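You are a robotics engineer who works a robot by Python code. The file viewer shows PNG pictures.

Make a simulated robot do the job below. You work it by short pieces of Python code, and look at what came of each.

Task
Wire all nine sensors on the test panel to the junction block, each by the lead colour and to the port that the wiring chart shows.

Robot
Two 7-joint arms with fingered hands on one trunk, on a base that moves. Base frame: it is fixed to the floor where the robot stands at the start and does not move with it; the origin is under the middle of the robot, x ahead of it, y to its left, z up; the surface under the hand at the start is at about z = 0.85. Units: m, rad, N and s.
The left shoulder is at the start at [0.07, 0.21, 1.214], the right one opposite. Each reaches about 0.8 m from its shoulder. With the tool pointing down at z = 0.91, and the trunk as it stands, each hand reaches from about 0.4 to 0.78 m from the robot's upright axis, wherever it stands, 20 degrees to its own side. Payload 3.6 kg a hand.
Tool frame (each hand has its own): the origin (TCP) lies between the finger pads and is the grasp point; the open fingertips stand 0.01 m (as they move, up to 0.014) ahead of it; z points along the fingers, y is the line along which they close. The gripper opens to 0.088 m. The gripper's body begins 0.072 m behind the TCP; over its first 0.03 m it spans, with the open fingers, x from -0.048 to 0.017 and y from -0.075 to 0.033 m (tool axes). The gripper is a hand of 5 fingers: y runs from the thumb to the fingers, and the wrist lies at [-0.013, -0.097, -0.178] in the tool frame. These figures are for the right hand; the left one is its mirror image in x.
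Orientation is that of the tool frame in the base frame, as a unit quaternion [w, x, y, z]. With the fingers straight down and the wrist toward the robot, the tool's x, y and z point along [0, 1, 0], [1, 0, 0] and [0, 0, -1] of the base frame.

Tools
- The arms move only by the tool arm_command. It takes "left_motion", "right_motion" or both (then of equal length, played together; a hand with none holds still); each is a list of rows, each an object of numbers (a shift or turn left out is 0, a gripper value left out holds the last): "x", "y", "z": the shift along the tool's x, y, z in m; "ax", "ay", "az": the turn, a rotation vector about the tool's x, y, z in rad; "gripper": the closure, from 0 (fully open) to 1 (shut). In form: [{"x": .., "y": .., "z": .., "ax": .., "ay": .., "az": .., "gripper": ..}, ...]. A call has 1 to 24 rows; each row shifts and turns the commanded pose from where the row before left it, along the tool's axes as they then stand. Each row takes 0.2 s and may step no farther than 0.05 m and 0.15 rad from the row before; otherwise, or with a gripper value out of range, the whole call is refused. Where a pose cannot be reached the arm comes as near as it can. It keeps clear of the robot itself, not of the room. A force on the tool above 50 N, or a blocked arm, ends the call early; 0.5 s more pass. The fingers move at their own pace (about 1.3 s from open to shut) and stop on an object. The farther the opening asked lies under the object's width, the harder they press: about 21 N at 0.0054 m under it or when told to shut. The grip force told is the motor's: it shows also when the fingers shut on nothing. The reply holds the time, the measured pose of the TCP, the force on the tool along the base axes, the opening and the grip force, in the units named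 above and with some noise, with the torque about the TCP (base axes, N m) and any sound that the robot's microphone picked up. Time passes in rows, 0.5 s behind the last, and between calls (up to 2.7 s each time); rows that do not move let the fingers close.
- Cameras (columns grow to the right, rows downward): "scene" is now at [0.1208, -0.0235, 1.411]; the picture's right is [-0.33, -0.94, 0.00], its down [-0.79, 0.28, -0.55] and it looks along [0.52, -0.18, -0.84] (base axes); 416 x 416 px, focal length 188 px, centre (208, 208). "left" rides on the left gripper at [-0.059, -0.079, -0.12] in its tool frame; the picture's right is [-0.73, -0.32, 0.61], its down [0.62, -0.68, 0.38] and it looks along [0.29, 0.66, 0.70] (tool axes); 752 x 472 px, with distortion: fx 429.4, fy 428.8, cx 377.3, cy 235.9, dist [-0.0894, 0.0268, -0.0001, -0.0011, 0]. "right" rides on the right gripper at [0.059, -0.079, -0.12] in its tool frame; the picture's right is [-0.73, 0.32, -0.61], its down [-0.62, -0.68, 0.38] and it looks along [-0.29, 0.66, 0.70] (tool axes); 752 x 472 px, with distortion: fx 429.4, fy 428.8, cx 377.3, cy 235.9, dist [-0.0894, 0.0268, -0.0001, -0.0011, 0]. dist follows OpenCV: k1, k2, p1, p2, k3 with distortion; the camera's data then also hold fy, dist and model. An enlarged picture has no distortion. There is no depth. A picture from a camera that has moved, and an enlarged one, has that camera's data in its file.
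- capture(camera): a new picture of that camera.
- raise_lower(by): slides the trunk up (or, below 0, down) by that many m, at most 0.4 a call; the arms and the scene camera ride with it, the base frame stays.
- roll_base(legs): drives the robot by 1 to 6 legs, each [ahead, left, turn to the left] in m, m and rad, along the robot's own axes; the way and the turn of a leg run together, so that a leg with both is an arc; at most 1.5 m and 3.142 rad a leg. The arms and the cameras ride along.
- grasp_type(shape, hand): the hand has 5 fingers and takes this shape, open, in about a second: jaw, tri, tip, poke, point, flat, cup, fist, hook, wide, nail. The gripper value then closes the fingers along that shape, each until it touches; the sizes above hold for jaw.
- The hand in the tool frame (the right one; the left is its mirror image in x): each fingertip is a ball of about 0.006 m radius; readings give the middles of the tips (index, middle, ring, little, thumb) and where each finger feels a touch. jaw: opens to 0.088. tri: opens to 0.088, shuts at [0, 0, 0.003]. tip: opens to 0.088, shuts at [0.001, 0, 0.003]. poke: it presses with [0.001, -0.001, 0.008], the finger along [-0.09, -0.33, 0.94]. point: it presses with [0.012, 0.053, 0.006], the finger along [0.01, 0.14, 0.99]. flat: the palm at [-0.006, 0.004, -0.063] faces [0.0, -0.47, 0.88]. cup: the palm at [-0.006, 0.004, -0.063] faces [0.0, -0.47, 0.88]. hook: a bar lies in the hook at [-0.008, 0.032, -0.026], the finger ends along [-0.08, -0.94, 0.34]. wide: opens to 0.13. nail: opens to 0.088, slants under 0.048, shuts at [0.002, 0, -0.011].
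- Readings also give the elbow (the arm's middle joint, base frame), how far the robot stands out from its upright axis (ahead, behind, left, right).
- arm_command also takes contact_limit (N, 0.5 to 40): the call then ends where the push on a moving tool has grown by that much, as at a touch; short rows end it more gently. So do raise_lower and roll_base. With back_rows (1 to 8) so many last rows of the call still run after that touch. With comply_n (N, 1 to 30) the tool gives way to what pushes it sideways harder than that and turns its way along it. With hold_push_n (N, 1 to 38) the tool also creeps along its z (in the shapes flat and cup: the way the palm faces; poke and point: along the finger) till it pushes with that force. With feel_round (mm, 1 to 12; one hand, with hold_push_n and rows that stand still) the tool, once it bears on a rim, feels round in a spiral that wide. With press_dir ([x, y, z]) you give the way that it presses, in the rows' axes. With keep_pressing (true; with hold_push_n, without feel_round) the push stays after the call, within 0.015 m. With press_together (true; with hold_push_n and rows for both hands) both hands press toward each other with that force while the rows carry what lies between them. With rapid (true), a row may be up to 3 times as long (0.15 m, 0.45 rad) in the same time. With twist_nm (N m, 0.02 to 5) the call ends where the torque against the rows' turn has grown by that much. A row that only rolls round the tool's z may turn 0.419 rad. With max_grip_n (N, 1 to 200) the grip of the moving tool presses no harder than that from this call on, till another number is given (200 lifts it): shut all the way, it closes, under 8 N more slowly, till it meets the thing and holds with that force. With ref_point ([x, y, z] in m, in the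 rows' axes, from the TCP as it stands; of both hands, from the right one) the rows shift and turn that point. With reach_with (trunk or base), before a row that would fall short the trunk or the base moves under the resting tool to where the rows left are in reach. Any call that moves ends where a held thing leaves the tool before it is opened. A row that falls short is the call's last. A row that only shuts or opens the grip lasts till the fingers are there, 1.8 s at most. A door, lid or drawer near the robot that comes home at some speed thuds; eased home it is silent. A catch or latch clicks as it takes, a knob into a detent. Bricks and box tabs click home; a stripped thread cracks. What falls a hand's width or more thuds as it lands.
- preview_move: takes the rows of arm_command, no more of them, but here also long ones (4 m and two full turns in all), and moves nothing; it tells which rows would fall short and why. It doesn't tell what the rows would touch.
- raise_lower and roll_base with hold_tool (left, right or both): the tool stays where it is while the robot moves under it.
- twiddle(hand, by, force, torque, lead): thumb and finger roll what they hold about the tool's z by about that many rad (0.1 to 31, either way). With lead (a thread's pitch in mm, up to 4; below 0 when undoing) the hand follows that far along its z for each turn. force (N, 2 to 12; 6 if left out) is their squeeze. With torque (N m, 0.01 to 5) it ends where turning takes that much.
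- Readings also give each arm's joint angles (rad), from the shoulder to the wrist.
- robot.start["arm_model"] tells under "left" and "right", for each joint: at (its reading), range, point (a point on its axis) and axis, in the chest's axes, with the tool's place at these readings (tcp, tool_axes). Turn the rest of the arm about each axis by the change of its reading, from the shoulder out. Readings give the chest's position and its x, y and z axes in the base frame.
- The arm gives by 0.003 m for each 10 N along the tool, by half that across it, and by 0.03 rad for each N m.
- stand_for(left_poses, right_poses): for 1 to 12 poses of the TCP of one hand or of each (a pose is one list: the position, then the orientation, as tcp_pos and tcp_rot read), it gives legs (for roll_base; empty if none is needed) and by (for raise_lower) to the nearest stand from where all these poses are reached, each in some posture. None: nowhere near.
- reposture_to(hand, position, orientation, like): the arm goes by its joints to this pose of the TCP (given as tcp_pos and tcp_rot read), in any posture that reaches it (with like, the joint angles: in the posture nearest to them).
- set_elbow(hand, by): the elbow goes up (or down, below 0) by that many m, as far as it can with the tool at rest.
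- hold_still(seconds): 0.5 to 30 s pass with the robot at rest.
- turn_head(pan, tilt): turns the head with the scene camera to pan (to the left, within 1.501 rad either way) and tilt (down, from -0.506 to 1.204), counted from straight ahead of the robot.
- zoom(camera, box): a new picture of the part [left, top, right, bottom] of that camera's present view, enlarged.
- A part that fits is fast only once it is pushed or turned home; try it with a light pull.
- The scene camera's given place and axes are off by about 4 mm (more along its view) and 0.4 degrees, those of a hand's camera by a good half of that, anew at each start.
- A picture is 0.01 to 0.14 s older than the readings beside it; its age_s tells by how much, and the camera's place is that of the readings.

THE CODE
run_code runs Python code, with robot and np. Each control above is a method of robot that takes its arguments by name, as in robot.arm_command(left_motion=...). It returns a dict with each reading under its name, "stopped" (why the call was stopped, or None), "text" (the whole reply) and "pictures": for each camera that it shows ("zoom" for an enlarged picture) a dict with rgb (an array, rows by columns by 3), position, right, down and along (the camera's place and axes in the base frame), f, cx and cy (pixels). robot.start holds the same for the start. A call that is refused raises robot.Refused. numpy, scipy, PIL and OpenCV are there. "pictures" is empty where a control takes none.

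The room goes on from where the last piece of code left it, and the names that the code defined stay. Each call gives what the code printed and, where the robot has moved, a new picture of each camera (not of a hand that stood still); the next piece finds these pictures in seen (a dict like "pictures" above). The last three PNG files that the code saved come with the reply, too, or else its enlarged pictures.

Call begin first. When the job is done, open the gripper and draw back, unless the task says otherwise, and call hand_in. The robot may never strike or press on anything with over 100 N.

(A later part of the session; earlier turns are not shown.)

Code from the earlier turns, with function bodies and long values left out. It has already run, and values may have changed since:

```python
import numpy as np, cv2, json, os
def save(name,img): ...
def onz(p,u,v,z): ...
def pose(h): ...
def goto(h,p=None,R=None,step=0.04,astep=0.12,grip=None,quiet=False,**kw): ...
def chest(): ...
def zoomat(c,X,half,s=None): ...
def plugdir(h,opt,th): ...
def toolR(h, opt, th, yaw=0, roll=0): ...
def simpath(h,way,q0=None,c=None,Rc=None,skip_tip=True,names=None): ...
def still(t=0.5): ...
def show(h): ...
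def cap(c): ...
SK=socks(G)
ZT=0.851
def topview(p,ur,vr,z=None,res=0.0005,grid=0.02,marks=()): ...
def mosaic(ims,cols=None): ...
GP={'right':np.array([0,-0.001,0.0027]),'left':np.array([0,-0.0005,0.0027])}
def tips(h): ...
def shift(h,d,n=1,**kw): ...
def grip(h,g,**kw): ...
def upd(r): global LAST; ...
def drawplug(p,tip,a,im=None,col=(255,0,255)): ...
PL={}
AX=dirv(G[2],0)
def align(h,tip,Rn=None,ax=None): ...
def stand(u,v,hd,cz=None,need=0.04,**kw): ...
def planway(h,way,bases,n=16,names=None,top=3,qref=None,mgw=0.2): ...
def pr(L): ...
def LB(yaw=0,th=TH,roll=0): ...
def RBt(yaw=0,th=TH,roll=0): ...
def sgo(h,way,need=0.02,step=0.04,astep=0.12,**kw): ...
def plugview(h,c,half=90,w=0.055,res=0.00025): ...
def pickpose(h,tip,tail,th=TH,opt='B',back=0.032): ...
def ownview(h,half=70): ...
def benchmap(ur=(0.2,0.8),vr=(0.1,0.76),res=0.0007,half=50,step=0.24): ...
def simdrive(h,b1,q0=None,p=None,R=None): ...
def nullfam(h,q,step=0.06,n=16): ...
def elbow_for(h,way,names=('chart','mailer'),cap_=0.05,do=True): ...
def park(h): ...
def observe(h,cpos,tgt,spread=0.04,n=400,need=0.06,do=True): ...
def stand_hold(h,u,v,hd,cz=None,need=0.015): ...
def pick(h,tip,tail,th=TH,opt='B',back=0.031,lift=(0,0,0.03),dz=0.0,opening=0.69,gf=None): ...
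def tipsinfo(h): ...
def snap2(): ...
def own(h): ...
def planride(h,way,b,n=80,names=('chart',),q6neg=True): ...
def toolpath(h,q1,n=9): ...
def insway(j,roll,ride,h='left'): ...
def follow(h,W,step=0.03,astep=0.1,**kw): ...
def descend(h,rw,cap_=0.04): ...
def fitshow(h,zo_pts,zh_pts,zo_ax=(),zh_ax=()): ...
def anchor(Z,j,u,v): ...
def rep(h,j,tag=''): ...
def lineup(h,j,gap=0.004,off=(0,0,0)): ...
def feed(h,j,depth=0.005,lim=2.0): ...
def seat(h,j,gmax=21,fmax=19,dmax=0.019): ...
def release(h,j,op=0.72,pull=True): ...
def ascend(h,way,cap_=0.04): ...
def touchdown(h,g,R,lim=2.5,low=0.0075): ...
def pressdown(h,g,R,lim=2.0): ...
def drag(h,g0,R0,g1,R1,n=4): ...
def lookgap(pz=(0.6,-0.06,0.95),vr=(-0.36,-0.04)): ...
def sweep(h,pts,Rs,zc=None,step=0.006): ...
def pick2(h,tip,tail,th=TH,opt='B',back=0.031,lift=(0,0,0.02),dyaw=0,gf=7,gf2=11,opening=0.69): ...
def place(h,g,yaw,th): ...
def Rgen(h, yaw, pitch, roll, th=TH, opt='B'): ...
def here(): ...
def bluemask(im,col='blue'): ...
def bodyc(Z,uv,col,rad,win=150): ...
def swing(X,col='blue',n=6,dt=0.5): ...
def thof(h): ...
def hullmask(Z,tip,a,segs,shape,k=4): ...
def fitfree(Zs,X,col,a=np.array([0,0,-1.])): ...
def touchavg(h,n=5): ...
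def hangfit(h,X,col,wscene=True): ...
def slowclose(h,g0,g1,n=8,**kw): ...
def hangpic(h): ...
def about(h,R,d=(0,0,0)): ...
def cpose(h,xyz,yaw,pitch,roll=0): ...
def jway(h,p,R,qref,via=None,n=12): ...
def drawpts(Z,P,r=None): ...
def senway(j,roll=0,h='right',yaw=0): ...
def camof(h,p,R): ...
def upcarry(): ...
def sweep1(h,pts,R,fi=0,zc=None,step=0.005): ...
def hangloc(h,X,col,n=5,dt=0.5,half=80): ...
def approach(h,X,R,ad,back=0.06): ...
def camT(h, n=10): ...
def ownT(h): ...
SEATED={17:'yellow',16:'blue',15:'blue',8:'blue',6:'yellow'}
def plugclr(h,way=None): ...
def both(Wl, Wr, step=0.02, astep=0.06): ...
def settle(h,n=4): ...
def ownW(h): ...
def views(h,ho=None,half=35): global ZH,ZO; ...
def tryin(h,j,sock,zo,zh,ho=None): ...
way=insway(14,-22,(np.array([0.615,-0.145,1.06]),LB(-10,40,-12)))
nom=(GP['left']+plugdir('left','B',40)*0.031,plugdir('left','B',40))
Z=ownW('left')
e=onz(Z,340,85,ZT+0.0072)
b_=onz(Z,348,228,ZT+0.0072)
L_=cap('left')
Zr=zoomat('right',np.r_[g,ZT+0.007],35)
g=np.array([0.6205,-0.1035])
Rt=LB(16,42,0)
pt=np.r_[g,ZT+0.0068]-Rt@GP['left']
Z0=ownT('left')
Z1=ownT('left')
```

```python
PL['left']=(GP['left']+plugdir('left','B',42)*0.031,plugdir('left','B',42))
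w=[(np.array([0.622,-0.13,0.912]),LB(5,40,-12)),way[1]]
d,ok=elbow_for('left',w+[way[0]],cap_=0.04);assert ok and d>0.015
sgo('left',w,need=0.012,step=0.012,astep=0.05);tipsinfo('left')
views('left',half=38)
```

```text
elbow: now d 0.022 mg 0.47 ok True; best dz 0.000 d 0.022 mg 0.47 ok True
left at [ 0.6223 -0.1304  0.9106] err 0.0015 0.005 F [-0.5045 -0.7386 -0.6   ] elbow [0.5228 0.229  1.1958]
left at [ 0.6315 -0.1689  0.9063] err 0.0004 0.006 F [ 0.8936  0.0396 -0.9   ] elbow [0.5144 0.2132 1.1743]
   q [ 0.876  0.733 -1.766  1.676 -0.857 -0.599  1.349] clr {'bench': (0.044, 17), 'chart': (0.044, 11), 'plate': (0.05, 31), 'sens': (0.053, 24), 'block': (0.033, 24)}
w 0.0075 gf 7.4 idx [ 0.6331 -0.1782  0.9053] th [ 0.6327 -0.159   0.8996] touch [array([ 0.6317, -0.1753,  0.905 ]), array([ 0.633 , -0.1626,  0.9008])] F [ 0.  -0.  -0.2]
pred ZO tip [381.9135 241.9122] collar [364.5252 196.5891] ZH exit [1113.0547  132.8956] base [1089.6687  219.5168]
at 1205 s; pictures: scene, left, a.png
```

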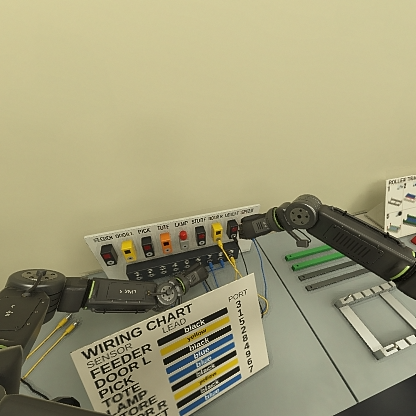

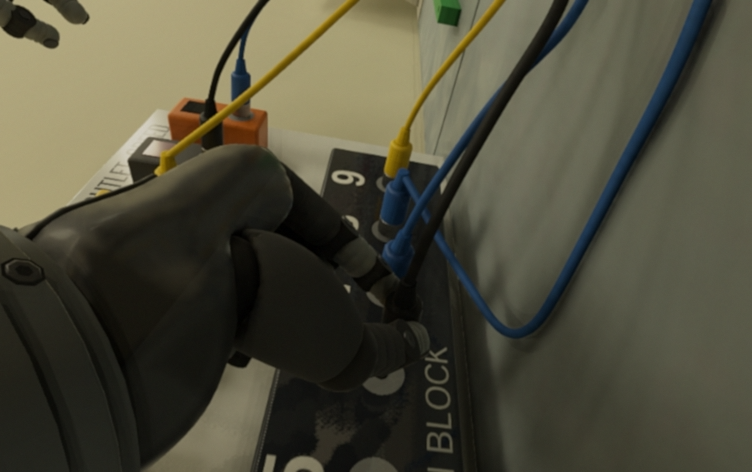

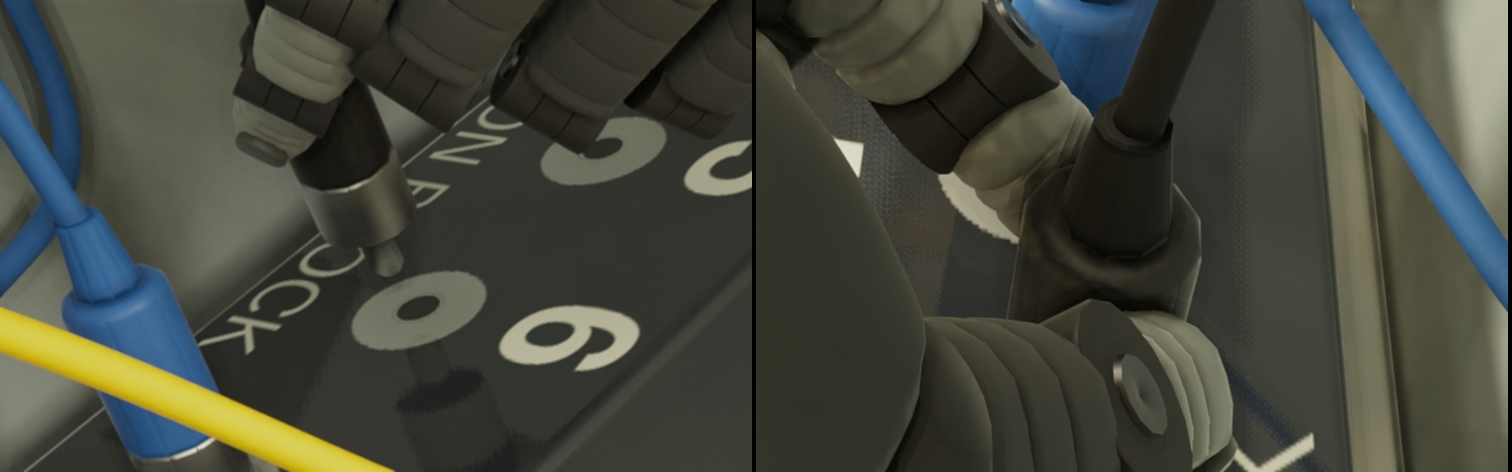

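```python
tryin('left',14,(418,310),[(386,260,0.0025),(368,219,0.010),(346,162,0.0195)],[(1135,122,0.051),(1114,222,0.041)])
```

```text
anchor px [2.6872 9.9892] mm [0.4148 1.5419]
tip [ 0.6665 -0.1684  0.9024] yaw 3.8 pitch -0.6 grip behind tip 0.0340 off [-0.0001  0.0022  0.0002] cost 3.4 tool (array([ 0.0243, -0.0019,  0.0252]), array([ 0.7737, -0.0619,  0.6305]))
theta_eff 39.2, side -3.5
lined tip-sock [-4.6  0.6 -0.3] yaw -0.3 pit 0.0 F [ 0.2  0.4 -0.4] w 0.0085 gf 7.0
STOPPED: stopped in row 11 (left hand): the force on the tool changed by as much as was asked; the commanded pose now lies on the row's line, as far along as the tool got
fed tip-sock [1.7 0.2 1.5] yaw -0.3 pit 0.0 F [-1.4 -0.3 -0. ] w 0.0069 gf 7.2
at 1211 s; pictures: scene, left, a.png, b.png
```

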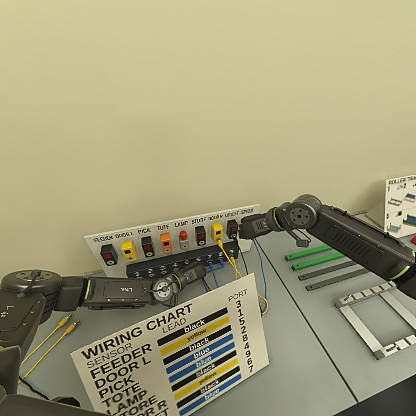

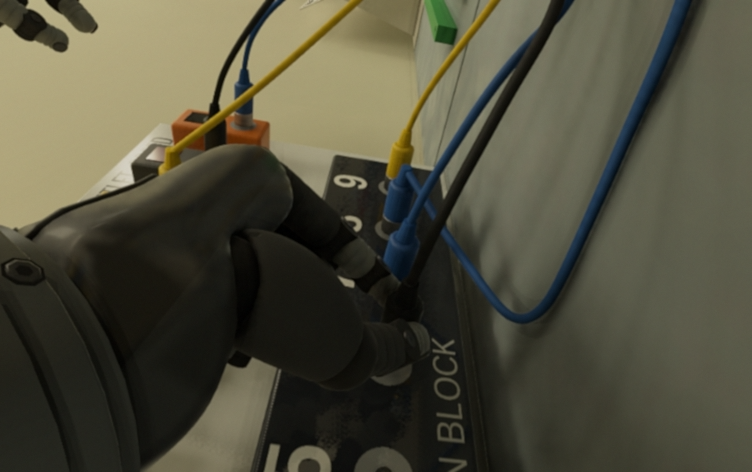

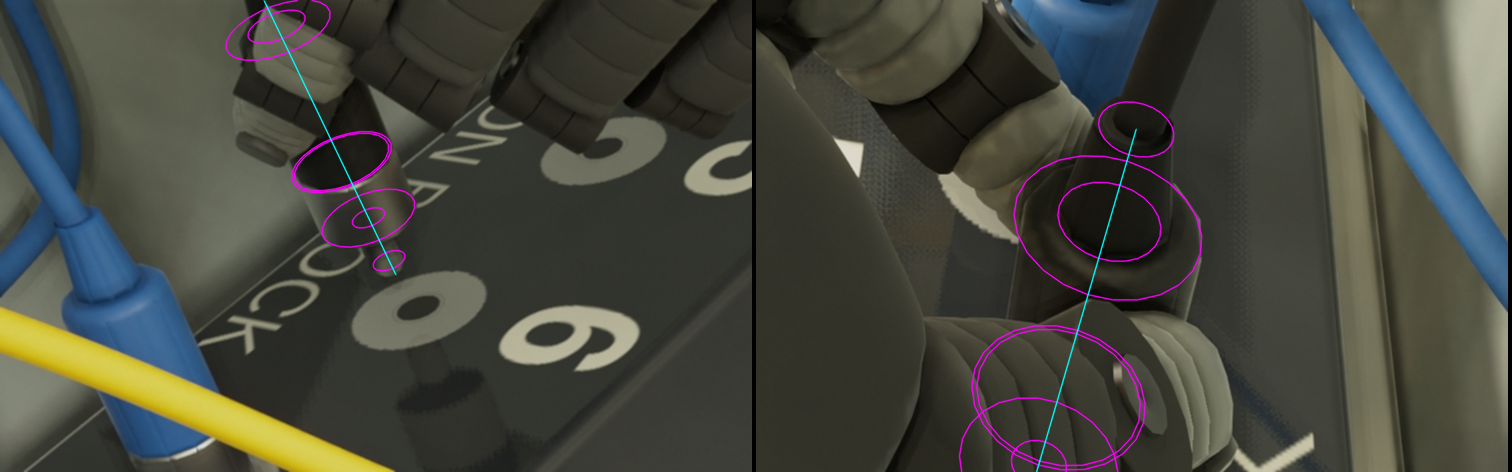

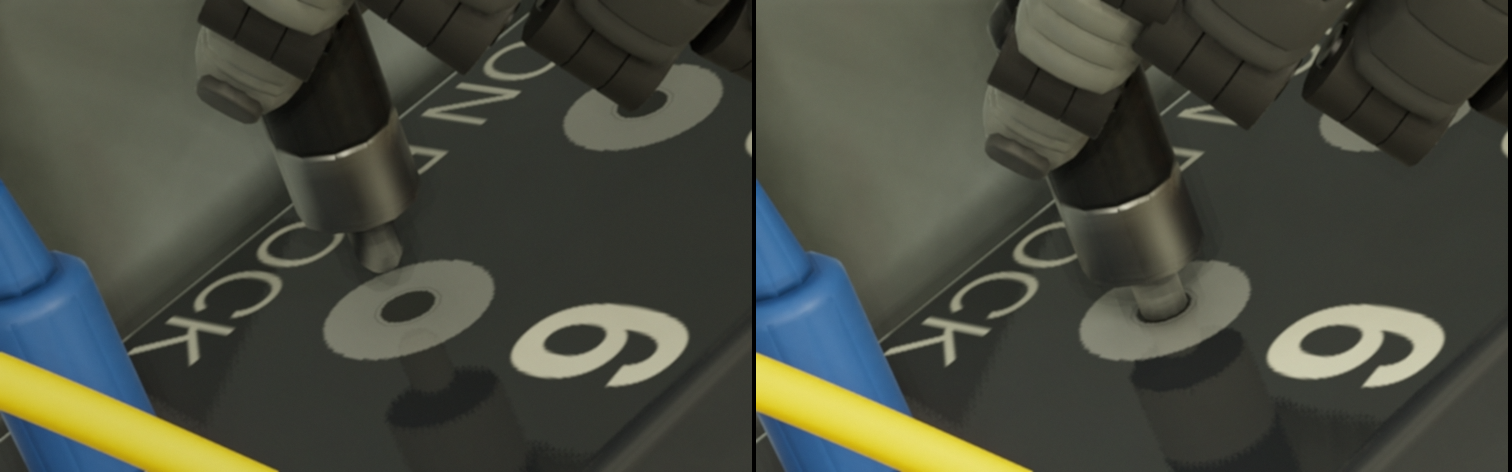

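```python
ok=seat('left',14);print(ok);Z1=zoomat('right',SK[14]-AX*0.008,35)
if ok:
    release('left',14);SEATED[14]='black'
    ascend('left',[way[2],way[3],(np.array([0.6,-0.12,1.2]),LB(-15,40,-5))])
Z2=zoomat('right',SK[14]-AX*0.02,60);save('a.png',mosaic([Z1['rgb'],Z2['rgb']]))
```

```text
[] tip-sock [ 2.1 -0.3  0. ] yaw -0.4 pit -0.0 F [-1.8  0.2 -0.2] w 0.0078 gf 20.9
[] tip-sock [ 3.6 -1.2 -1.4] yaw -0.4 pit -0.0 F [-2.8 -0.3  0.3] w 0.0069 gf 20.4
[] tip-sock [ 4.1 -1.3 -1.1] yaw -0.5 pit -0.2 F [-4.4 -0.4 -0.2] w 0.0068 gf 20.7
[] tip-sock [ 5.5 -2.6 -0.2] yaw -0.5 pit -0.2 F [-5.8 -1.2  0.3] w 0.0068 gf 21.1
[] tip-sock [ 5.5 -2.9  0.1] yaw -0.6 pit -0.2 F [-7.6 -1.1  0.1] w 0.0063 gf 21.0
[] tip-sock [ 5.6 -2.7  0.4] yaw -0.6 pit -0.1 F [-8.4 -0.7  0. ] w 0.0063 gf 21.3
[] tip-sock [ 6.9 -1.8  0.6] yaw -0.6 pit -0.1 F [-10.5  -0.9  -0.3] w 0.0063 gf 20.8
[] tip-sock [ 8.4 -2.1  0.7] yaw -0.6 pit -0.2 F [-12.8   0.4  -0.6] w 0.0062 gf 21.1
['heard: snap'] tip-sock [11.3 -1.1 -0.3] yaw -0.6 pit -0.2 F [-10.2   0.   -0.7] w 0.0073 gf 20.7
True
pull tip-sock [ 9.   0.5 -1. ] yaw -0.3 pit -0.1 F [ 2.   1.8 -1.6] w 0.0066 gf 20.4
HOLDS
[]
elbow: now d 0.039 mg 0.02 ok True; best dz -0.023 d 0.039 mg 0.16 ok True
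   want [ 0.7519  0.802  -1.51    1.7169 -0.7984 -0.3925  1.1501] got [ 0.775  0.801 -1.541  1.716 -0.812 -0.403  1.182]
left at [ 0.6331 -0.1535  0.9604] err 0.0019 0.003 F [-0.4476  1.0098 -0.1   ] elbow [0.5237 0.2488 1.2187]
   q [ 1.035  0.887 -1.766  1.841 -0.524 -0.34   0.962] clr {'chart': (0.067, 13), 'sens': (0.032, 24), 'block': (0.031, 17)}
elbow: now d 0.039 mg 0.16 ok True; best dz 0.000 d 0.039 mg 0.16 ok True
left at [ 0.6153 -0.1455  1.0604] err 0.0007 0.007 F [ 0.5828 -0.019   0.7   ] elbow [0.5436 0.2632 1.3073]
   q [ 1.48   0.967 -2.026  2.161 -0.054 -0.532  0.73 ] clr {'chart': (0.04, 31), 'sens': (0.052, 17)}
elbow: now d 0.037 mg 0.16 ok True; best dz 0.000 d 0.037 mg 0.16 ok True
left at [ 0.5983 -0.1193  1.1984] err 0.0024 0.008 F [-0.6413  0.3297  0.6   ] elbow [0.5091 0.2969 1.4132]
   q [ 2.171  1.059 -2.225  2.377  0.82  -0.529  0.183] clr {}
at 1235 s; pictures: scene, left, a.png
```

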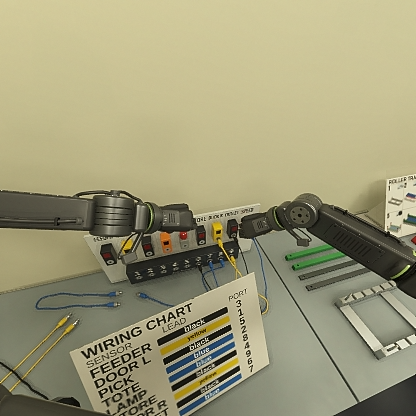

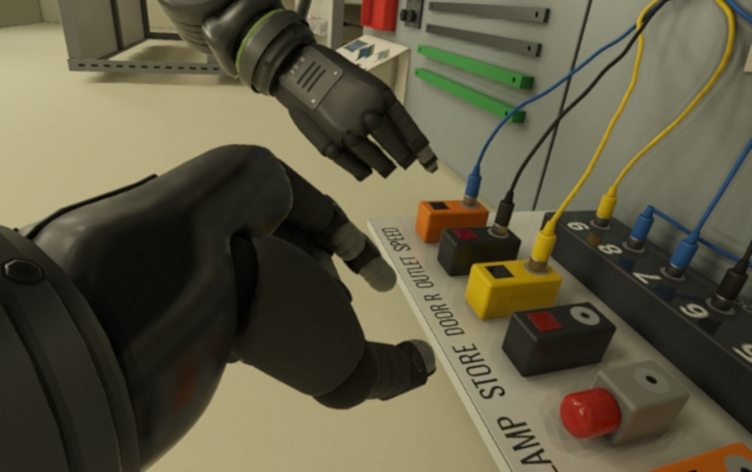

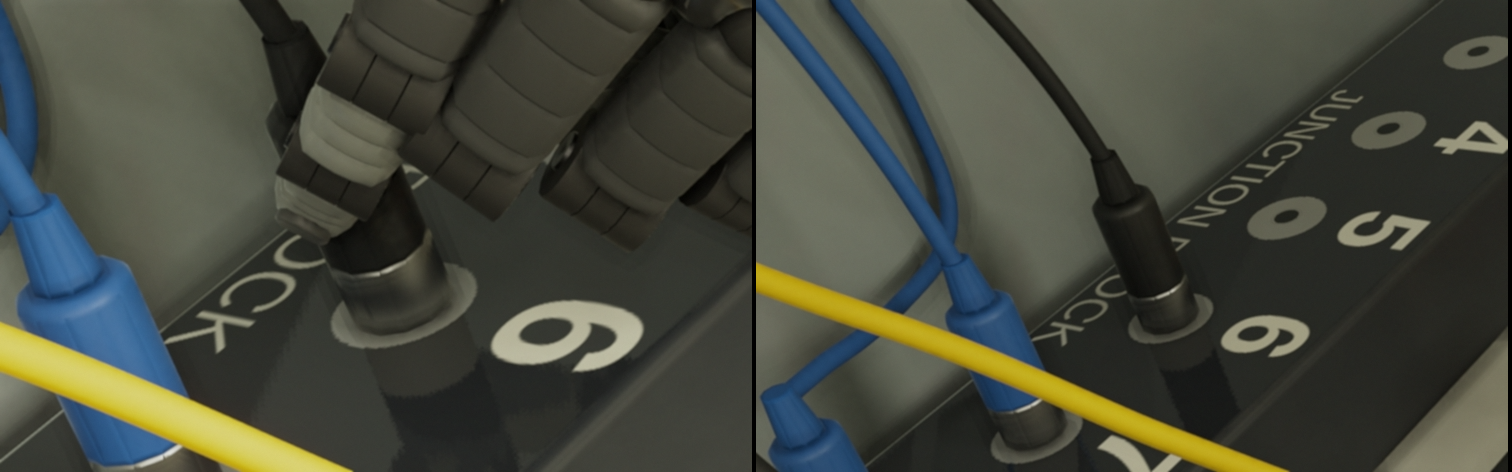

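```python
S=cap('scene');Zs=zoomat('scene',[0.62,0.05,ZT],35,S);Zr=zoomat('right',[0.62,0.03,ZT],60)
save('a.png',mosaic([topview(Zs,(0.55,0.69),(-0.03,0.13),res=0.0003,grid=0.01),Zr['rgb']]))
```

```text
at 1235 s; pictures: a.png
```

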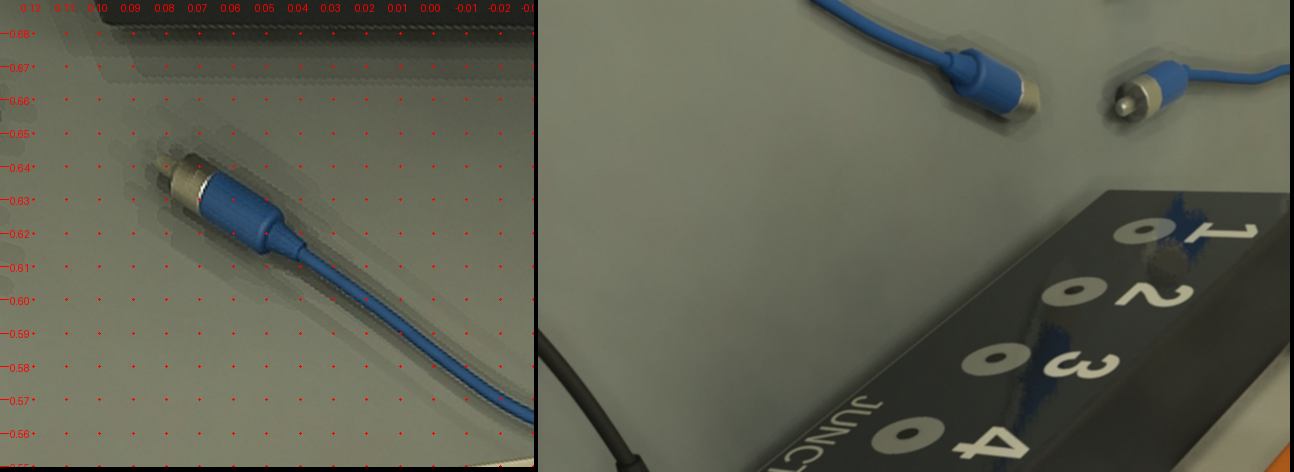

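```python
g=np.array([0.6255,0.056])
bases=[(u,v,hd,cz) for u in(0.04,0.115) for v in(-0.04,0.03,0.11) for hd in(-25,-12,0,12,25) for cz in(1.25,1.335,1.385)]
for h in('left','right'):
  for yaw,th in((56,40),(45,40),(45,35)):
    R=toolR(h,'B',th,yaw);p=np.r_[g,ZT+0.0068]-R@GP[h]
    L=planway(h,[(p,R),(p+[-0.01,0,0.06],R)],bases,n=8,names=['chart','wall','mailer','panel','sens','block'],top=3,mgw=0.05)
    print(h,yaw,th);pr(L)
```

```text
left 56 40
(0.115, 0.11, -12, 1.25) [ 1.59 -0.07 -2.48  1.61  0.71 -1.29  1.58] -> [ 1.75 -0.03 -2.41  1.79  0.79 -1.34  1.56] d 0.003 mg 0.07 jump 0.06
(0.115, 0.11, -25, 1.385) [ 1.18  0.13 -2.47  1.33  0.46 -1.29  1.66] -> [ 1.36  0.17 -2.48  1.6   0.53 -1.39  1.69] d 0.006 mg 0.02 jump 0.1
(0.115, 0.03, -12, 1.25) [ 1.59  0.19 -2.48  1.83  0.5  -1.35  1.58] -> [ 1.75  0.22 -2.45  2.    0.59 -1.39  1.56] d 0.005 mg 0.02 jump 0.06
left 45 40
(0.04, 0.11, -25, 1.335) [ 1.29  0.34 -2.36  1.4   0.28 -1.11  1.41] -> [ 1.44  0.41 -2.34  1.64  0.34 -1.21  1.37] d 0.001 mg 0.2 jump 0.09
(0.115, 0.11, -12, 1.25) [ 1.58  0.03 -2.46  1.71 -2.64  1.24 -1.65] -> [ 1.73  0.07 -2.39  1.88 -2.55  1.3  -1.68] d 0.006 mg 0.11 jump 0.06
(0.115, 0.11, -25, 1.335) [ 1.32  0.27 -2.45  1.62  0.3  -1.32  1.58] -> [ 1.5   0.28 -2.48  1.84  0.4  -1.39  1.6 ] d 0.01 mg 0.02 jump 0.08
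left 45 35
(0.115, -0.04, -25, 1.385) [ 1.08  0.76 -2.32  1.69 -0.18 -1.14  1.56] -> [ 1.21  0.88 -2.33  1.94 -0.13 -1.23  1.46] d 0.013 mg 0.19 jump 0.09
(0.115, 0.11, -12, 1.335) [ 1.3   0.09 -2.38  1.46  0.31 -1.13  1.45] -> [ 1.45  0.14 -2.34  1.69  0.39 -1.23  1.42] d 0.013 mg 0.18 jump 0.08
(0.04, 0.11, -25, 1.25) [ 1.47  0.53 -2.24  1.69  0.37 -1.14  1.28] -> [ 1.6   0.59 -2.22  1.86  0.47 -1.22  1.22] d 0.011 mg 0.19 jump 0.06
right 56 40
right 45 40
(0.115, 0.11, 12, 1.385) [ 0.98  0.63 -1.97  1.04 -0.12  0.66 -0.  ] -> [ 1.16  0.78 -2.06  1.37 -0.17  0.53  0.12] d 0.008 mg 0.51 jump 0.12
(0.115, 0.11, 25, 1.385) [ 0.92  0.92 -1.99  1.24  0.15  0.58 -0.24] -> [ 1.11  1.08 -2.09  1.53  0.06  0.47 -0.13] d 0.008 mg 0.48 jump 0.11
(0.115, 0.03, 25, 1.335) [ 0.91  0.92 -1.74  1.45 -0.42  0.39  0.32] -> [ 1.13  1.04 -1.9   1.69 -0.5   0.31  0.51] d 0.008 mg 0.66 jump 0.09
right 45 35
at 1235 s; pictures: none, as the robot has not moved
```

```python
bases2=[here()]*2+[(u,v,hd,cz) for u in(0.115,) for v in(-0.04,0.03,0.11) for hd in(-25,-12,0) for cz in(1.335,1.385)]
for yaw,th in((56,25),(56,15),(56,5),(50,20)):
    R=toolR('left','B',th,yaw);p=np.r_[g,ZT+0.0068]-R@GP['left']
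    print(yaw,th);pr(planway('left',[(p,R),(p+[-0.01,0,0.06],R)],bases2,n=10,names=['chart','wall','panel','sens','block'],top=3,mgw=0.03,qref=np.array([1.1,0.8,-2.1,1.7,-0.3,-0.9,1.3])))
```

```text
56 25
(0.115, -0.04, -25, 1.385) [ 0.8   0.9  -1.83  1.7  -0.11 -1.04  1.42] -> [ 0.88  1.03 -1.82  1.94 -0.03 -1.15  1.33] d 0.021 mg 0.26 jump 0.09
(0.115, 0.03, -25, 1.385) [ 1.13  0.6  -2.27  1.62  0.1  -1.11  1.68] -> [ 1.26  0.7  -2.27  1.86  0.16 -1.23  1.61] d 0.021 mg 0.19 jump 0.09
(0.115, 0.03, -25, 1.335) [ 1.18  0.72 -2.18  1.8   0.14 -1.2   1.55] -> [ 1.31  0.81 -2.16  2.02  0.21 -1.3   1.48] d 0.021 mg 0.11 jump 0.07
56 15
(0.115, -0.04, 0, 1.335) [ 1.25  0.46 -2.16  1.56  0.25 -0.75  1.33] -> [ 1.39  0.54 -2.16  1.78  0.34 -0.85  1.29] d 0.015 mg 0.41 jump 0.08
(0.115, 0.11, -25, 1.385) [ 1.09  0.51 -2.11  1.5   0.19 -0.97  1.63] -> [ 1.21  0.6  -2.1   1.75  0.26 -1.1   1.58] d 0.015 mg 0.31 jump 0.09
(0.115, 0.03, -12, 1.335) [ 0.93  0.63 -1.72  1.65  0.18 -0.98  1.13] -> [ 1.02  0.7  -1.7   1.86  0.27 -1.11  1.09] d 0.015 mg 0.3 jump 0.08
56 5
(0.115, 0.03, -12, 1.335) [ 1.17  0.63 -2.03  1.64  0.27 -0.73  1.41] -> [ 1.3   0.71 -2.03  1.85  0.37 -0.84  1.37] d 0.007 mg 0.53 jump 0.08
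(0.115, 0.11, -25, 1.385) [ 0.82  0.66 -1.68  1.51  0.14 -0.82  1.39] -> [ 0.91  0.76 -1.67  1.76  0.22 -0.96  1.34] d 0.007 mg 0.45 jump 0.09
(0.115, -0.04, 0, 1.385) [ 1.13  0.44 -2.12  1.34  0.23 -0.46  1.38] -> [ 1.29  0.54 -2.16  1.6   0.32 -0.58  1.35] d 0.007 mg 0.41 jump 0.09
50 20
(np.float64(0.10944655438731087), np.float64(-0.03933779013550973), np.float64(-24.643441183271214), np.float64(1.3305)) [ 1.21  0.99 -2.22  1.88 -0.04 -0.91  1.51] -> [ 1.36  1.11 -2.23  2.09  0.07 -0.99  1.38] d 0.018 mg 0.33 jump 0.07
(0.115, -0.04, -12, 1.385) [ 0.88  0.72 -1.83  1.56 -0.02 -0.78  1.19] -> [ 0.98  0.83 -1.83  1.81  0.08 -0.91  1.11] d 0.018 mg 0.5 jump 0.09
(0.115, -0.04, -25, 1.335) [ 0.86  1.08 -1.79  1.89 -0.04 -0.91  1.28] -> [ 0.95  1.19 -1.77  2.1   0.07 -1.01  1.18] d 0.018 mg 0.41 jump 0.07
at 1235 s; pictures: none, as the robot has not moved
```

```python
upd(robot.raise_lower(by=float(1.375-chest()[0][2])))
Rk=LB(52,24);pk=np.r_[g,ZT+0.0068]-Rk@GP['left']
w=[(np.array([0.6,0.03,1.2]),LB(0,32)),(np.array([0.615,0.08,1.06]),LB(20,28)),(np.array([0.622,0.07,0.96]),LB(38,25)),(pk+[0,0,0.045],Rk),(pk,Rk)]
for i in range(len(w)): print(i,simpath('left',w[:i+1]))
print(elbow_for('left',w,cap_=0.04,do=False))
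```

```text
0 {'err': np.float64(0.0001), 'mg': 0.04, 'cl': {}, 'q': array([ 2.3697,  1.6316, -2.4299,  2.4769,  1.1496, -0.7999, -0.3262]), 'mincl': 0.149}
1 {'err': np.float64(0.0001), 'mg': 0.03, 'cl': {'chart': 0.045, 'sens': 0.05}, 'q': array([ 1.9015,  1.5202, -2.5356,  2.3238,  0.2644, -0.6239,  0.5311]), 'mincl': 0.045}
2 {'err': np.float64(0.0002), 'mg': 0.03, 'cl': {'chart': 0.036, 'sens': 0.027, 'block': 0.054}, 'q': array([ 1.4557,  1.1276, -2.4136,  2.0906, -0.1113, -0.8821,  1.3347]), 'mincl': 0.027}
3 {'err': np.float64(0.0002), 'mg': 0.03, 'cl': {'chart': 0.036, 'sens': 0.026, 'block': 0.022}, 'q': array([ 1.2566,  0.9135, -2.3115,  1.9051, -0.0261, -1.0579,  1.5751]), 'mincl': 0.022}
4 {'err': np.float64(0.0002), 'mg': 0.03, 'cl': {'bench': 0.037, 'chart': 0.036, 'sens': 0.026, 'block': 0.02}, 'q': array([ 1.1419,  0.8255, -2.2988,  1.7421, -0.0861, -1.0139,  1.6635]), 'mincl': 0.02}
elbow: now d 0.037 mg 0.02 ok True; best dz -0.031 d 0.037 mg 0.04 ok True
(np.float64(0.03693260987410738), np.True_)
at 1236 s; pictures: scene, right, left
```

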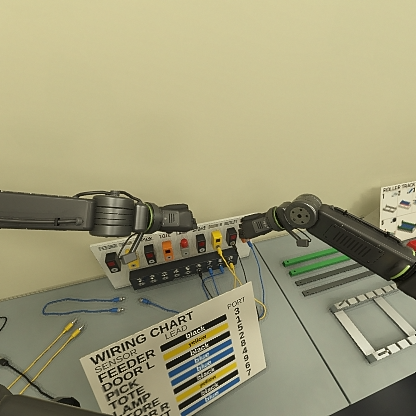

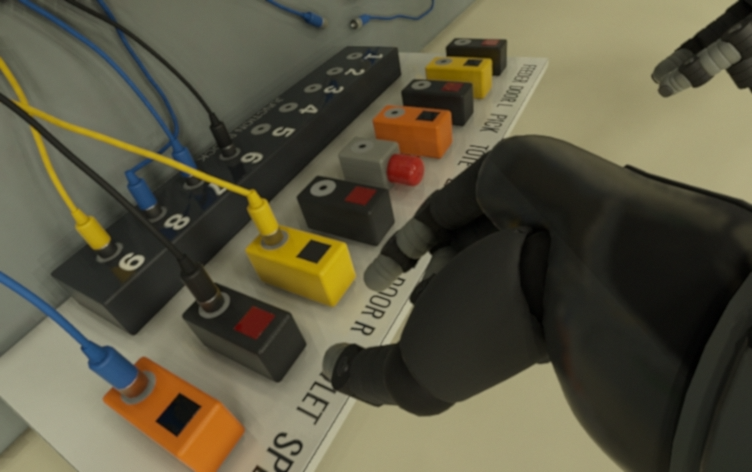

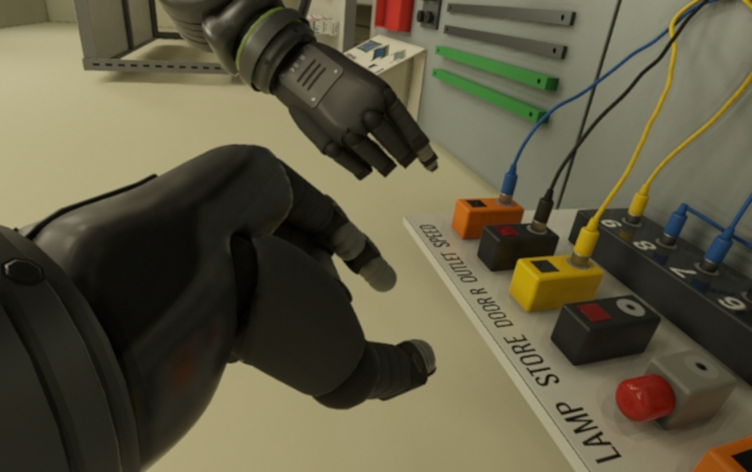

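```python
w=[(np.array([0.615,-0.08,1.12]),LB(-3,34)),(np.array([0.615,0.04,1.03]),LB(15,28)),(np.array([0.62,0.06,0.96]),LB(38,25)),(pk+[0,0,0.045],Rk),(pk,Rk)]
print(simpath('left',w));grip('left',0.69)
descend('left',w,cap_=0.035)
save('a.png',plugview('left',[0.625,0.056,ZT+0.007],half=100,w=0.05))
```

```text
{'err': np.float64(0.0001), 'mg': 0.14, 'cl': {'bench': 0.037, 'chart': 0.035, 'sens': 0.028, 'block': 0.02}, 'q': array([ 1.0044,  0.8907, -2.0957,  1.7421, -0.1056, -1.0027,  1.5266]), 'mincl': 0.02}
elbow: now d 0.035 mg 0.15 ok True; best dz 0.000 d 0.035 mg 0.15 ok True
left at [ 0.6142 -0.0783  1.1184] err 0.0025 0.010 F [-0.563  -0.4278 -0.4   ] elbow [0.526  0.2926 1.3938]
   q [ 1.759  1.075 -2.196  2.293  0.422 -0.649  0.433] clr {'sens': (0.067, 17)}
elbow: now d 0.035 mg 0.22 ok True; best dz 0.000 d 0.035 mg 0.22 ok True
left at [0.6156 0.0386 1.031 ] err 0.0019 0.008 F [-0.3108 -0.0585 -0.9   ] elbow [0.4696 0.3568 1.3489]
   q [ 1.428  1.347 -2.147  2.246  0.12  -0.632  0.661] clr {'chart': (0.038, 31), 'sens': (0.038, 24)}
elbow: now d 0.035 mg 0.31 ok True; best dz 0.000 d 0.035 mg 0.31 ok True
left at [0.6202 0.0604 0.9599] err 0.0005 0.005 F [-0.8837 -0.2629 -0.9   ] elbow [0.4917 0.3231 1.3141]
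   q [ 1.189  1.182 -2.094  2.096 -0.079 -0.906  1.175] clr {'chart': (0.037, 15), 'sens': (0.029, 24), 'block': (0.037, 16)}
elbow: now d 0.035 mg 0.36 ok True; best dz 0.000 d 0.035 mg 0.36 ok True
left at [0.6243 0.0556 0.9068] err 0.0020 0.004 F [-0.3207  0.1649 -0.5   ] elbow [0.5087 0.2845 1.2701]
   q [ 1.037  1.002 -2.018  1.911 -0.044 -1.054  1.393] clr {'bench': (0.051, 16), 'chart': (0.037, 14), 'panel': (0.065, 18), 'sens': (0.031, 26), 'block': (0.02, 18)}
w 0.0289 gf 0.1 idx [0.6402 0.0453 0.9037] th [0.6087 0.0687 0.9045] touch [None, None] F [ 0.  -0.1 -0.1]
at 1244 s; pictures: scene, left, a.png
```

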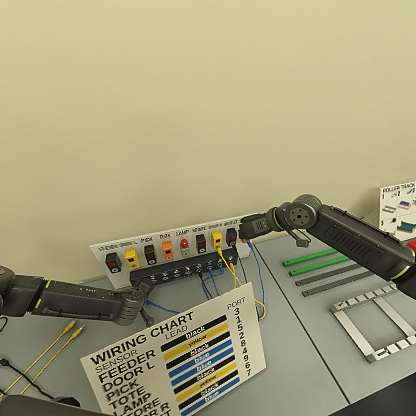

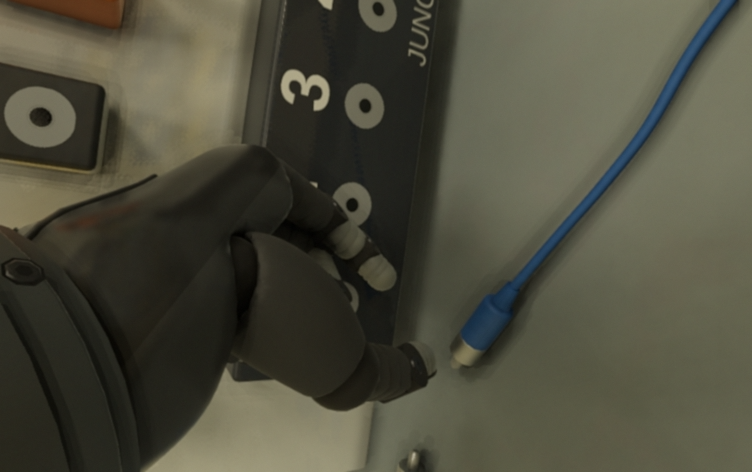

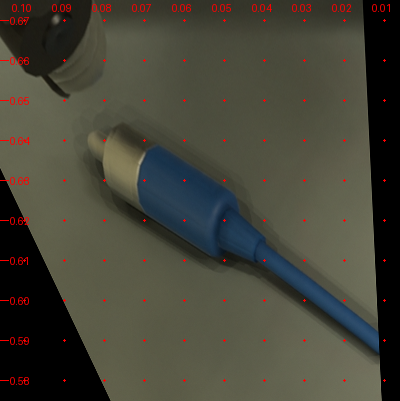

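```python
ok=pick2('left',(0.641,0.0835),(0.613,0.041),th=24,dyaw=-3,lift=(-0.004,0,0.012),gf=8,gf2=12);show('left')
save('a.png',drawplug(ownT('left'),*PL['left']))
```

```text
elbow: now d 0.036 mg 0.36 ok True; best dz 0.000 d 0.036 mg 0.36 ok True
STOPPED: stopped in row 11 (left hand): the force on the tool changed by as much as was asked; the commanded pose now lies on the row's line, as far along as the tool got
w 0.0278 gf 0.0 idx [0.6392 0.0475 0.8572] th [0.6064 0.0708 0.8566] touch [None, array([0.6044, 0.074 , 0.8502])] F [-0.1 -0.4  1.6]
w 0.0054 gf 7.9 idx [0.6326 0.0532 0.8565] th [0.6171 0.066  0.8582] touch [array([0.6317, 0.0546, 0.8555]), array([0.6193, 0.0629, 0.8593])] F [ 0.5 -0.4  2.9]
w 0.0063 gf 4.9 idx [0.6291 0.051  0.8733] th [0.611  0.0649 0.8745] touch [array([0.6254, 0.0536, 0.8725]), array([0.6154, 0.0613, 0.8744])] F [ 0.7  0.  -0.4]
HELD
   q [ 0.97   0.946 -2.021  1.826 -0.093 -1.065  1.478] clr {'bench': (0.02, 17), 'chart': (0.035, 13), 'panel': (0.069, 18), 'sens': (0.051, 26), 'block': (0.023, 18)}
at 1256 s; pictures: scene, left, a.png
```

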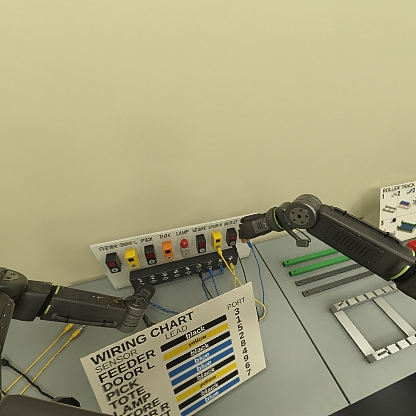

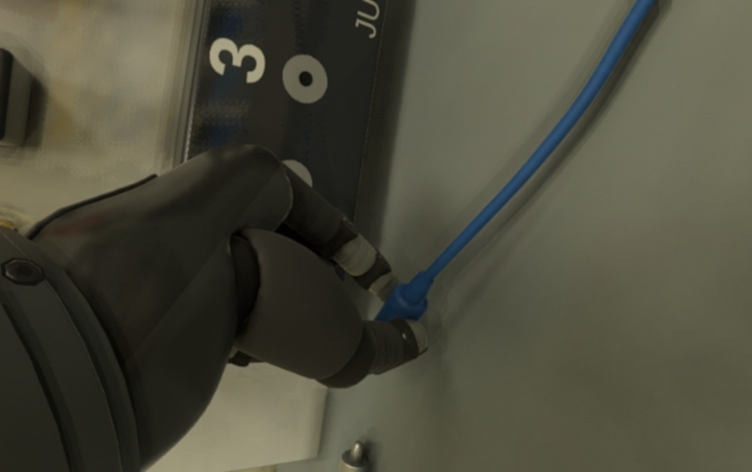

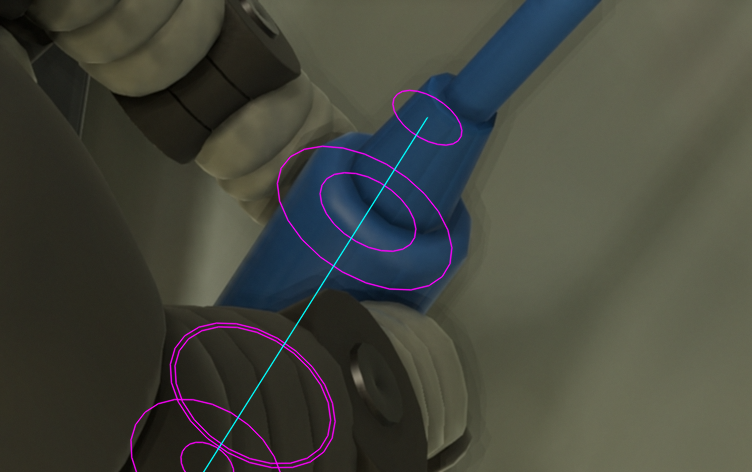

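```python
def repitch(h,g,yaw,th0,th1,gl=2.5,gf2=16):
    R0=toolR(h,'B',th0,yaw);R1=toolR(h,'B',th1,yaw)
    touchdown(h,g,R0,lim=2.0)
    upd(robot.arm_command(**{h+'_motion':[{'gripper':1.0},{},{}]},max_grip_n=gl));tipsinfo(h)
    gp=pose(h)[0]+pose(h)[1]@GP[h]
    W=[(gp-toolR(h,'B',t,yaw)@GP[h],toolR(h,'B',t,yaw)) for t in np.linspace(th0,th1,9)[1:]]
    follow(h,W,step=0.003,astep=0.03);still();tipsinfo(h)
    shift(h,[0,0,-0.005],n=8,contact_limit=2.5);still();tipsinfo(h)
    Z0=ownT(h)
    upd(robot.arm_command(**{h+'_motion':[{'gripper':1.0},{},{}]},max_grip_n=9))
    shift(h,[0,0,0.006],n=4);still();upd(robot.arm_command(**{h+'_motion':[{'gripper':1.0},{},{}]},max_grip_n=gf2))
    shift(h,[0,0,0.02],n=4);still();tipsinfo(h)
    a=plugdir(h,'B',th1);PL[h]=(GP[h]+a*0.031,a)
    save('a.png',mosaic([drawplug(Z0,*PL[h]),drawplug(ownT(h),*PL[h])]))
g=np.array([0.612,-0.015]);R0=LB(20,24);R1=LB(20,44)
w=[(np.r_[0.612,0.02,0.885],LB(35,24)),(np.r_[g,0.885],R0)]
d,ok=elbow_for('left',w+[(np.r_[g,0.86],R0),(np.r_[g,0.86],R1),(np.r_[g,0.89],R1)],cap_=0.035);assert ok and d>0.015
sgo('left',w,need=0.012,step=0.01,astep=0.04);tipsinfo('left')
```

```text
elbow: now d 0.015 mg 0.34 ok True; best dz 0.006 d 0.016 mg 0.32 ok True
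left at [0.6126 0.0211 0.8853] err 0.0013 0.009 F [-0.3305  0.3883 -0.1   ] elbow [0.5128 0.2712 1.266 ]
left at [ 0.6101 -0.0166  0.8854] err 0.0025 0.008 F [-0.3685 -0.7773  0.    ] elbow [0.5237 0.2585 1.2656]
   q [ 1.08   0.906 -2.105  1.808 -0.23  -0.681  1.201] clr {'bench': (0.029, 17), 'chart': (0.047, 13), 'sens': (0.058, 26), 'block': (0.034, 24)}
w 0.0052 gf 4.8 idx [ 0.6144 -0.0269  0.8819] th [ 0.6072 -0.006   0.8821] touch [array([ 0.6135, -0.0225,  0.8815]), array([ 0.6082, -0.011 ,  0.8821])] F [ 0.7  0.  -0.4]
at 1260 s; pictures: scene, left
```

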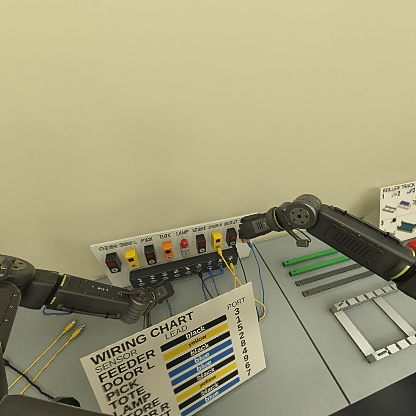

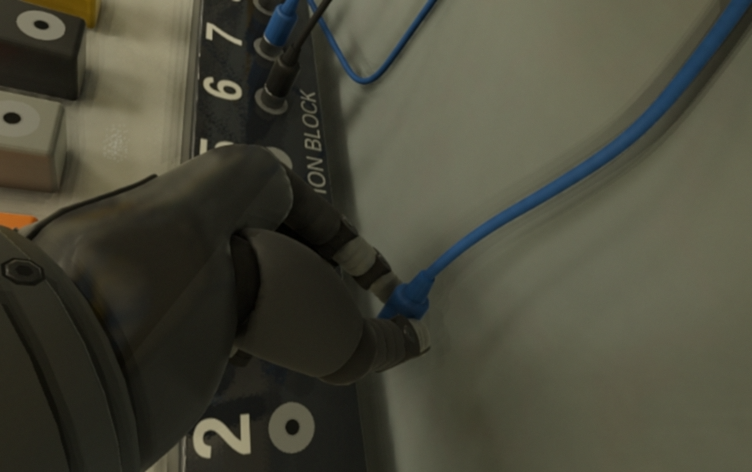

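```python
g=np.array([0.625,-0.015]);R0=LB(13,24);R1=LB(13,44)
d,ok=elbow_for('left',[(np.r_[g,0.885],R0),(np.r_[g,0.86],R0),(np.r_[g,0.86],R1),(np.r_[g,0.89],R1)],cap_=0.035);assert ok and d>0.02
sgo('left',[(np.r_[g,0.885],R0)],need=0.012,step=0.01,astep=0.04)
repitch('left',g,13,24,44);show('left')
```

```text
elbow: now d 0.029 mg 0.44 ok True; best dz 0.013 d 0.031 mg 0.30 ok True
left at [ 0.6264 -0.0137  0.8863] err 0.0023 0.005 F [-0.2135 -0.2333  0.5   ] elbow [0.5219 0.2579 1.2723]
   q [ 1.122  0.916 -2.14   1.742 -0.304 -0.511  1.19 ] clr {'bench': (0.03, 17), 'chart': (0.068, 13), 'panel': (0.065, 24), 'sens': (0.046, 26), 'block': (0.019, 24)}
STOPPED: stopped in row 8 (left hand): the force on the tool changed by as much as was asked; the commanded pose now lies on the row's line, as far along as the tool got
w 0.0052 gf 5.4 idx [ 0.629  -0.0256  0.8579] th [ 0.6242 -0.0039  0.8582] touch [array([ 0.6283, -0.0215,  0.8576]), array([ 0.6258, -0.0086,  0.8581])] F [ 0.1 -0.   0.3]
w 0.0081 gf 2.7 idx [ 0.6289 -0.0258  0.8579] th [ 0.6231 -0.0043  0.8592] touch [array([ 0.6282, -0.0216,  0.8578]), array([ 0.6235, -0.0086,  0.8591])] F [0.2 0.1 0.1]
left at [ 0.622  -0.017   0.8599] err 0.0039
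   q [ 0.892  0.803 -2.059  1.665 -0.579 -0.899  1.15 ] clr {'bench': (0.003, 16), 'chart': (0.028, 12), 'plate': (0.029, 31), 'block': (0.042, 16)}
w 0.0062 gf 2.7 idx [ 0.627  -0.0265  0.857 ] th [ 0.6214 -0.0057  0.8586] touch [array([ 0.6268, -0.0227,  0.8562]), array([ 0.6225, -0.0103,  0.8574])] F [0.3 0.  0.8]
STOPPED: stopped in row 5 (left hand): the force on the tool changed by as much as was asked; the commanded pose now lies on the row's line, as far along as the tool got
w 0.0062 gf 2.7 idx [ 0.627  -0.0265  0.857 ] th [ 0.6207 -0.0046  0.8586] touch [array([ 0.626 , -0.0229,  0.8555]), array([ 0.6223, -0.0101,  0.8581])] F [-0.1 -0.2  0.3]
w 0.0066 gf 6.6 idx [ 0.6263 -0.0267  0.8833] th [ 0.6206 -0.0059  0.8834] touch [array([ 0.6258, -0.0229,  0.8833]), array([ 0.6212, -0.0105,  0.8833])] F [-0.3 -0.   0.1]
   q [ 0.932  0.859 -2.051  1.772 -0.534 -0.918  1.08 ] clr {'bench': (0.029, 16), 'chart': (0.027, 13), 'plate': (0.055, 31), 'block': (0.041, 16)}
at 1279 s; pictures: scene, left, a.png
```

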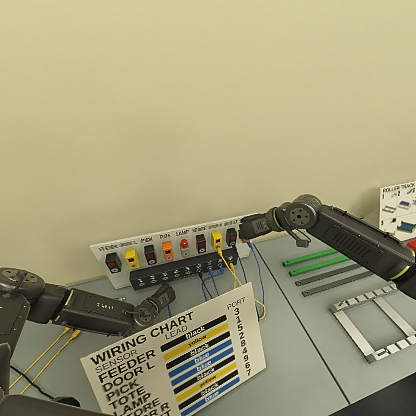

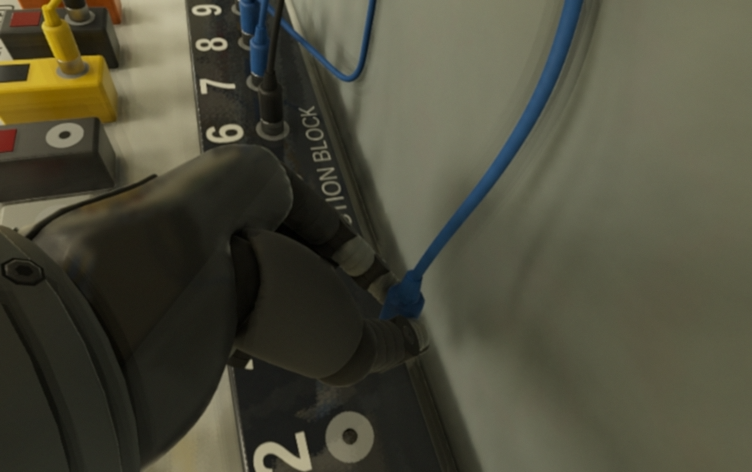

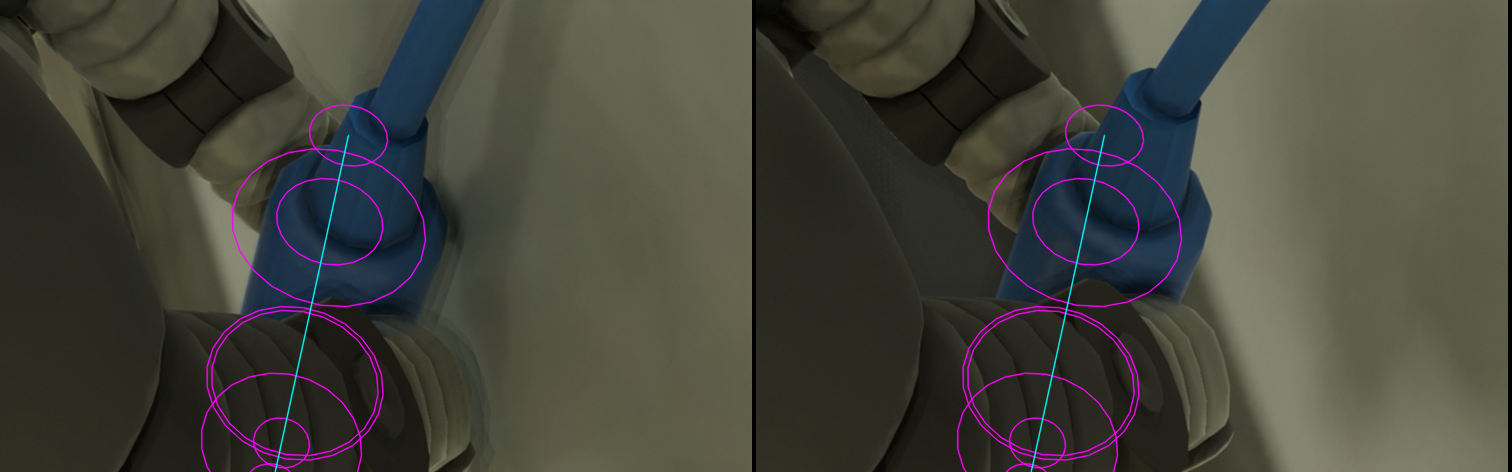

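```python
upd(robot.arm_command(left_motion=[{'gripper':1.0},{}],max_grip_n=21))
a=plugdir('left','B',35);PL['left']=(GP['left']+a*0.031,a)
wayL=senway(4,-12,'left')
w=[(np.array([0.625,-0.05,0.95]),LB(3,40,-8)),(np.array([0.625,-0.11,1.02]),LB(0,38,-12)),align('left',SK[4]-AX*0.012,wayL[1][1])]
d,ok=elbow_for('left',w+[wayL[0]],cap_=0.04);assert ok and d>0.02
sgo('left',w,need=0.015,step=0.02,astep=0.06);tipsinfo('left')
views('left',half=35)
```

```text
elbow: now d 0.026 mg 0.49 ok True; best dz 0.013 d 0.028 mg 0.35 ok True
left at [ 0.6235 -0.0499  0.9497] err 0.0016 0.005 F [0.427  0.4666 0.5   ] elbow [0.5105 0.2783 1.2735]
left at [ 0.6256 -0.1097  1.0202] err 0.0007 0.003 F [ 0.136  -0.0387 -0.1   ] elbow [0.5326 0.2621 1.3052]
left at [ 0.6328 -0.1225  1.0253] err 0.0015 0.006 F [ 0.4171  0.6899 -0.2   ] elbow [0.54   0.2549 1.3129]
   q [ 1.302  0.923 -2.03   2.004 -0.271 -0.578  0.995] clr {'chart': (0.053, 31), 'sens': (0.029, 24)}
w 0.0067 gf 9.5 idx [ 0.6338 -0.1334  1.024 ] th [ 0.6325 -0.1128  1.0205] touch [array([ 0.6337, -0.1296,  1.0237]), array([ 0.6333, -0.1171,  1.0205])] F [-0.1 -0.  -0.2]
pred ZO tip [377.6072 241.2966] collar [365.9906 189.2485] ZH exit [1143.8601  128.5769] base [1104.4872  217.192 ]
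at 1286 s; pictures: scene, left, a.png
```

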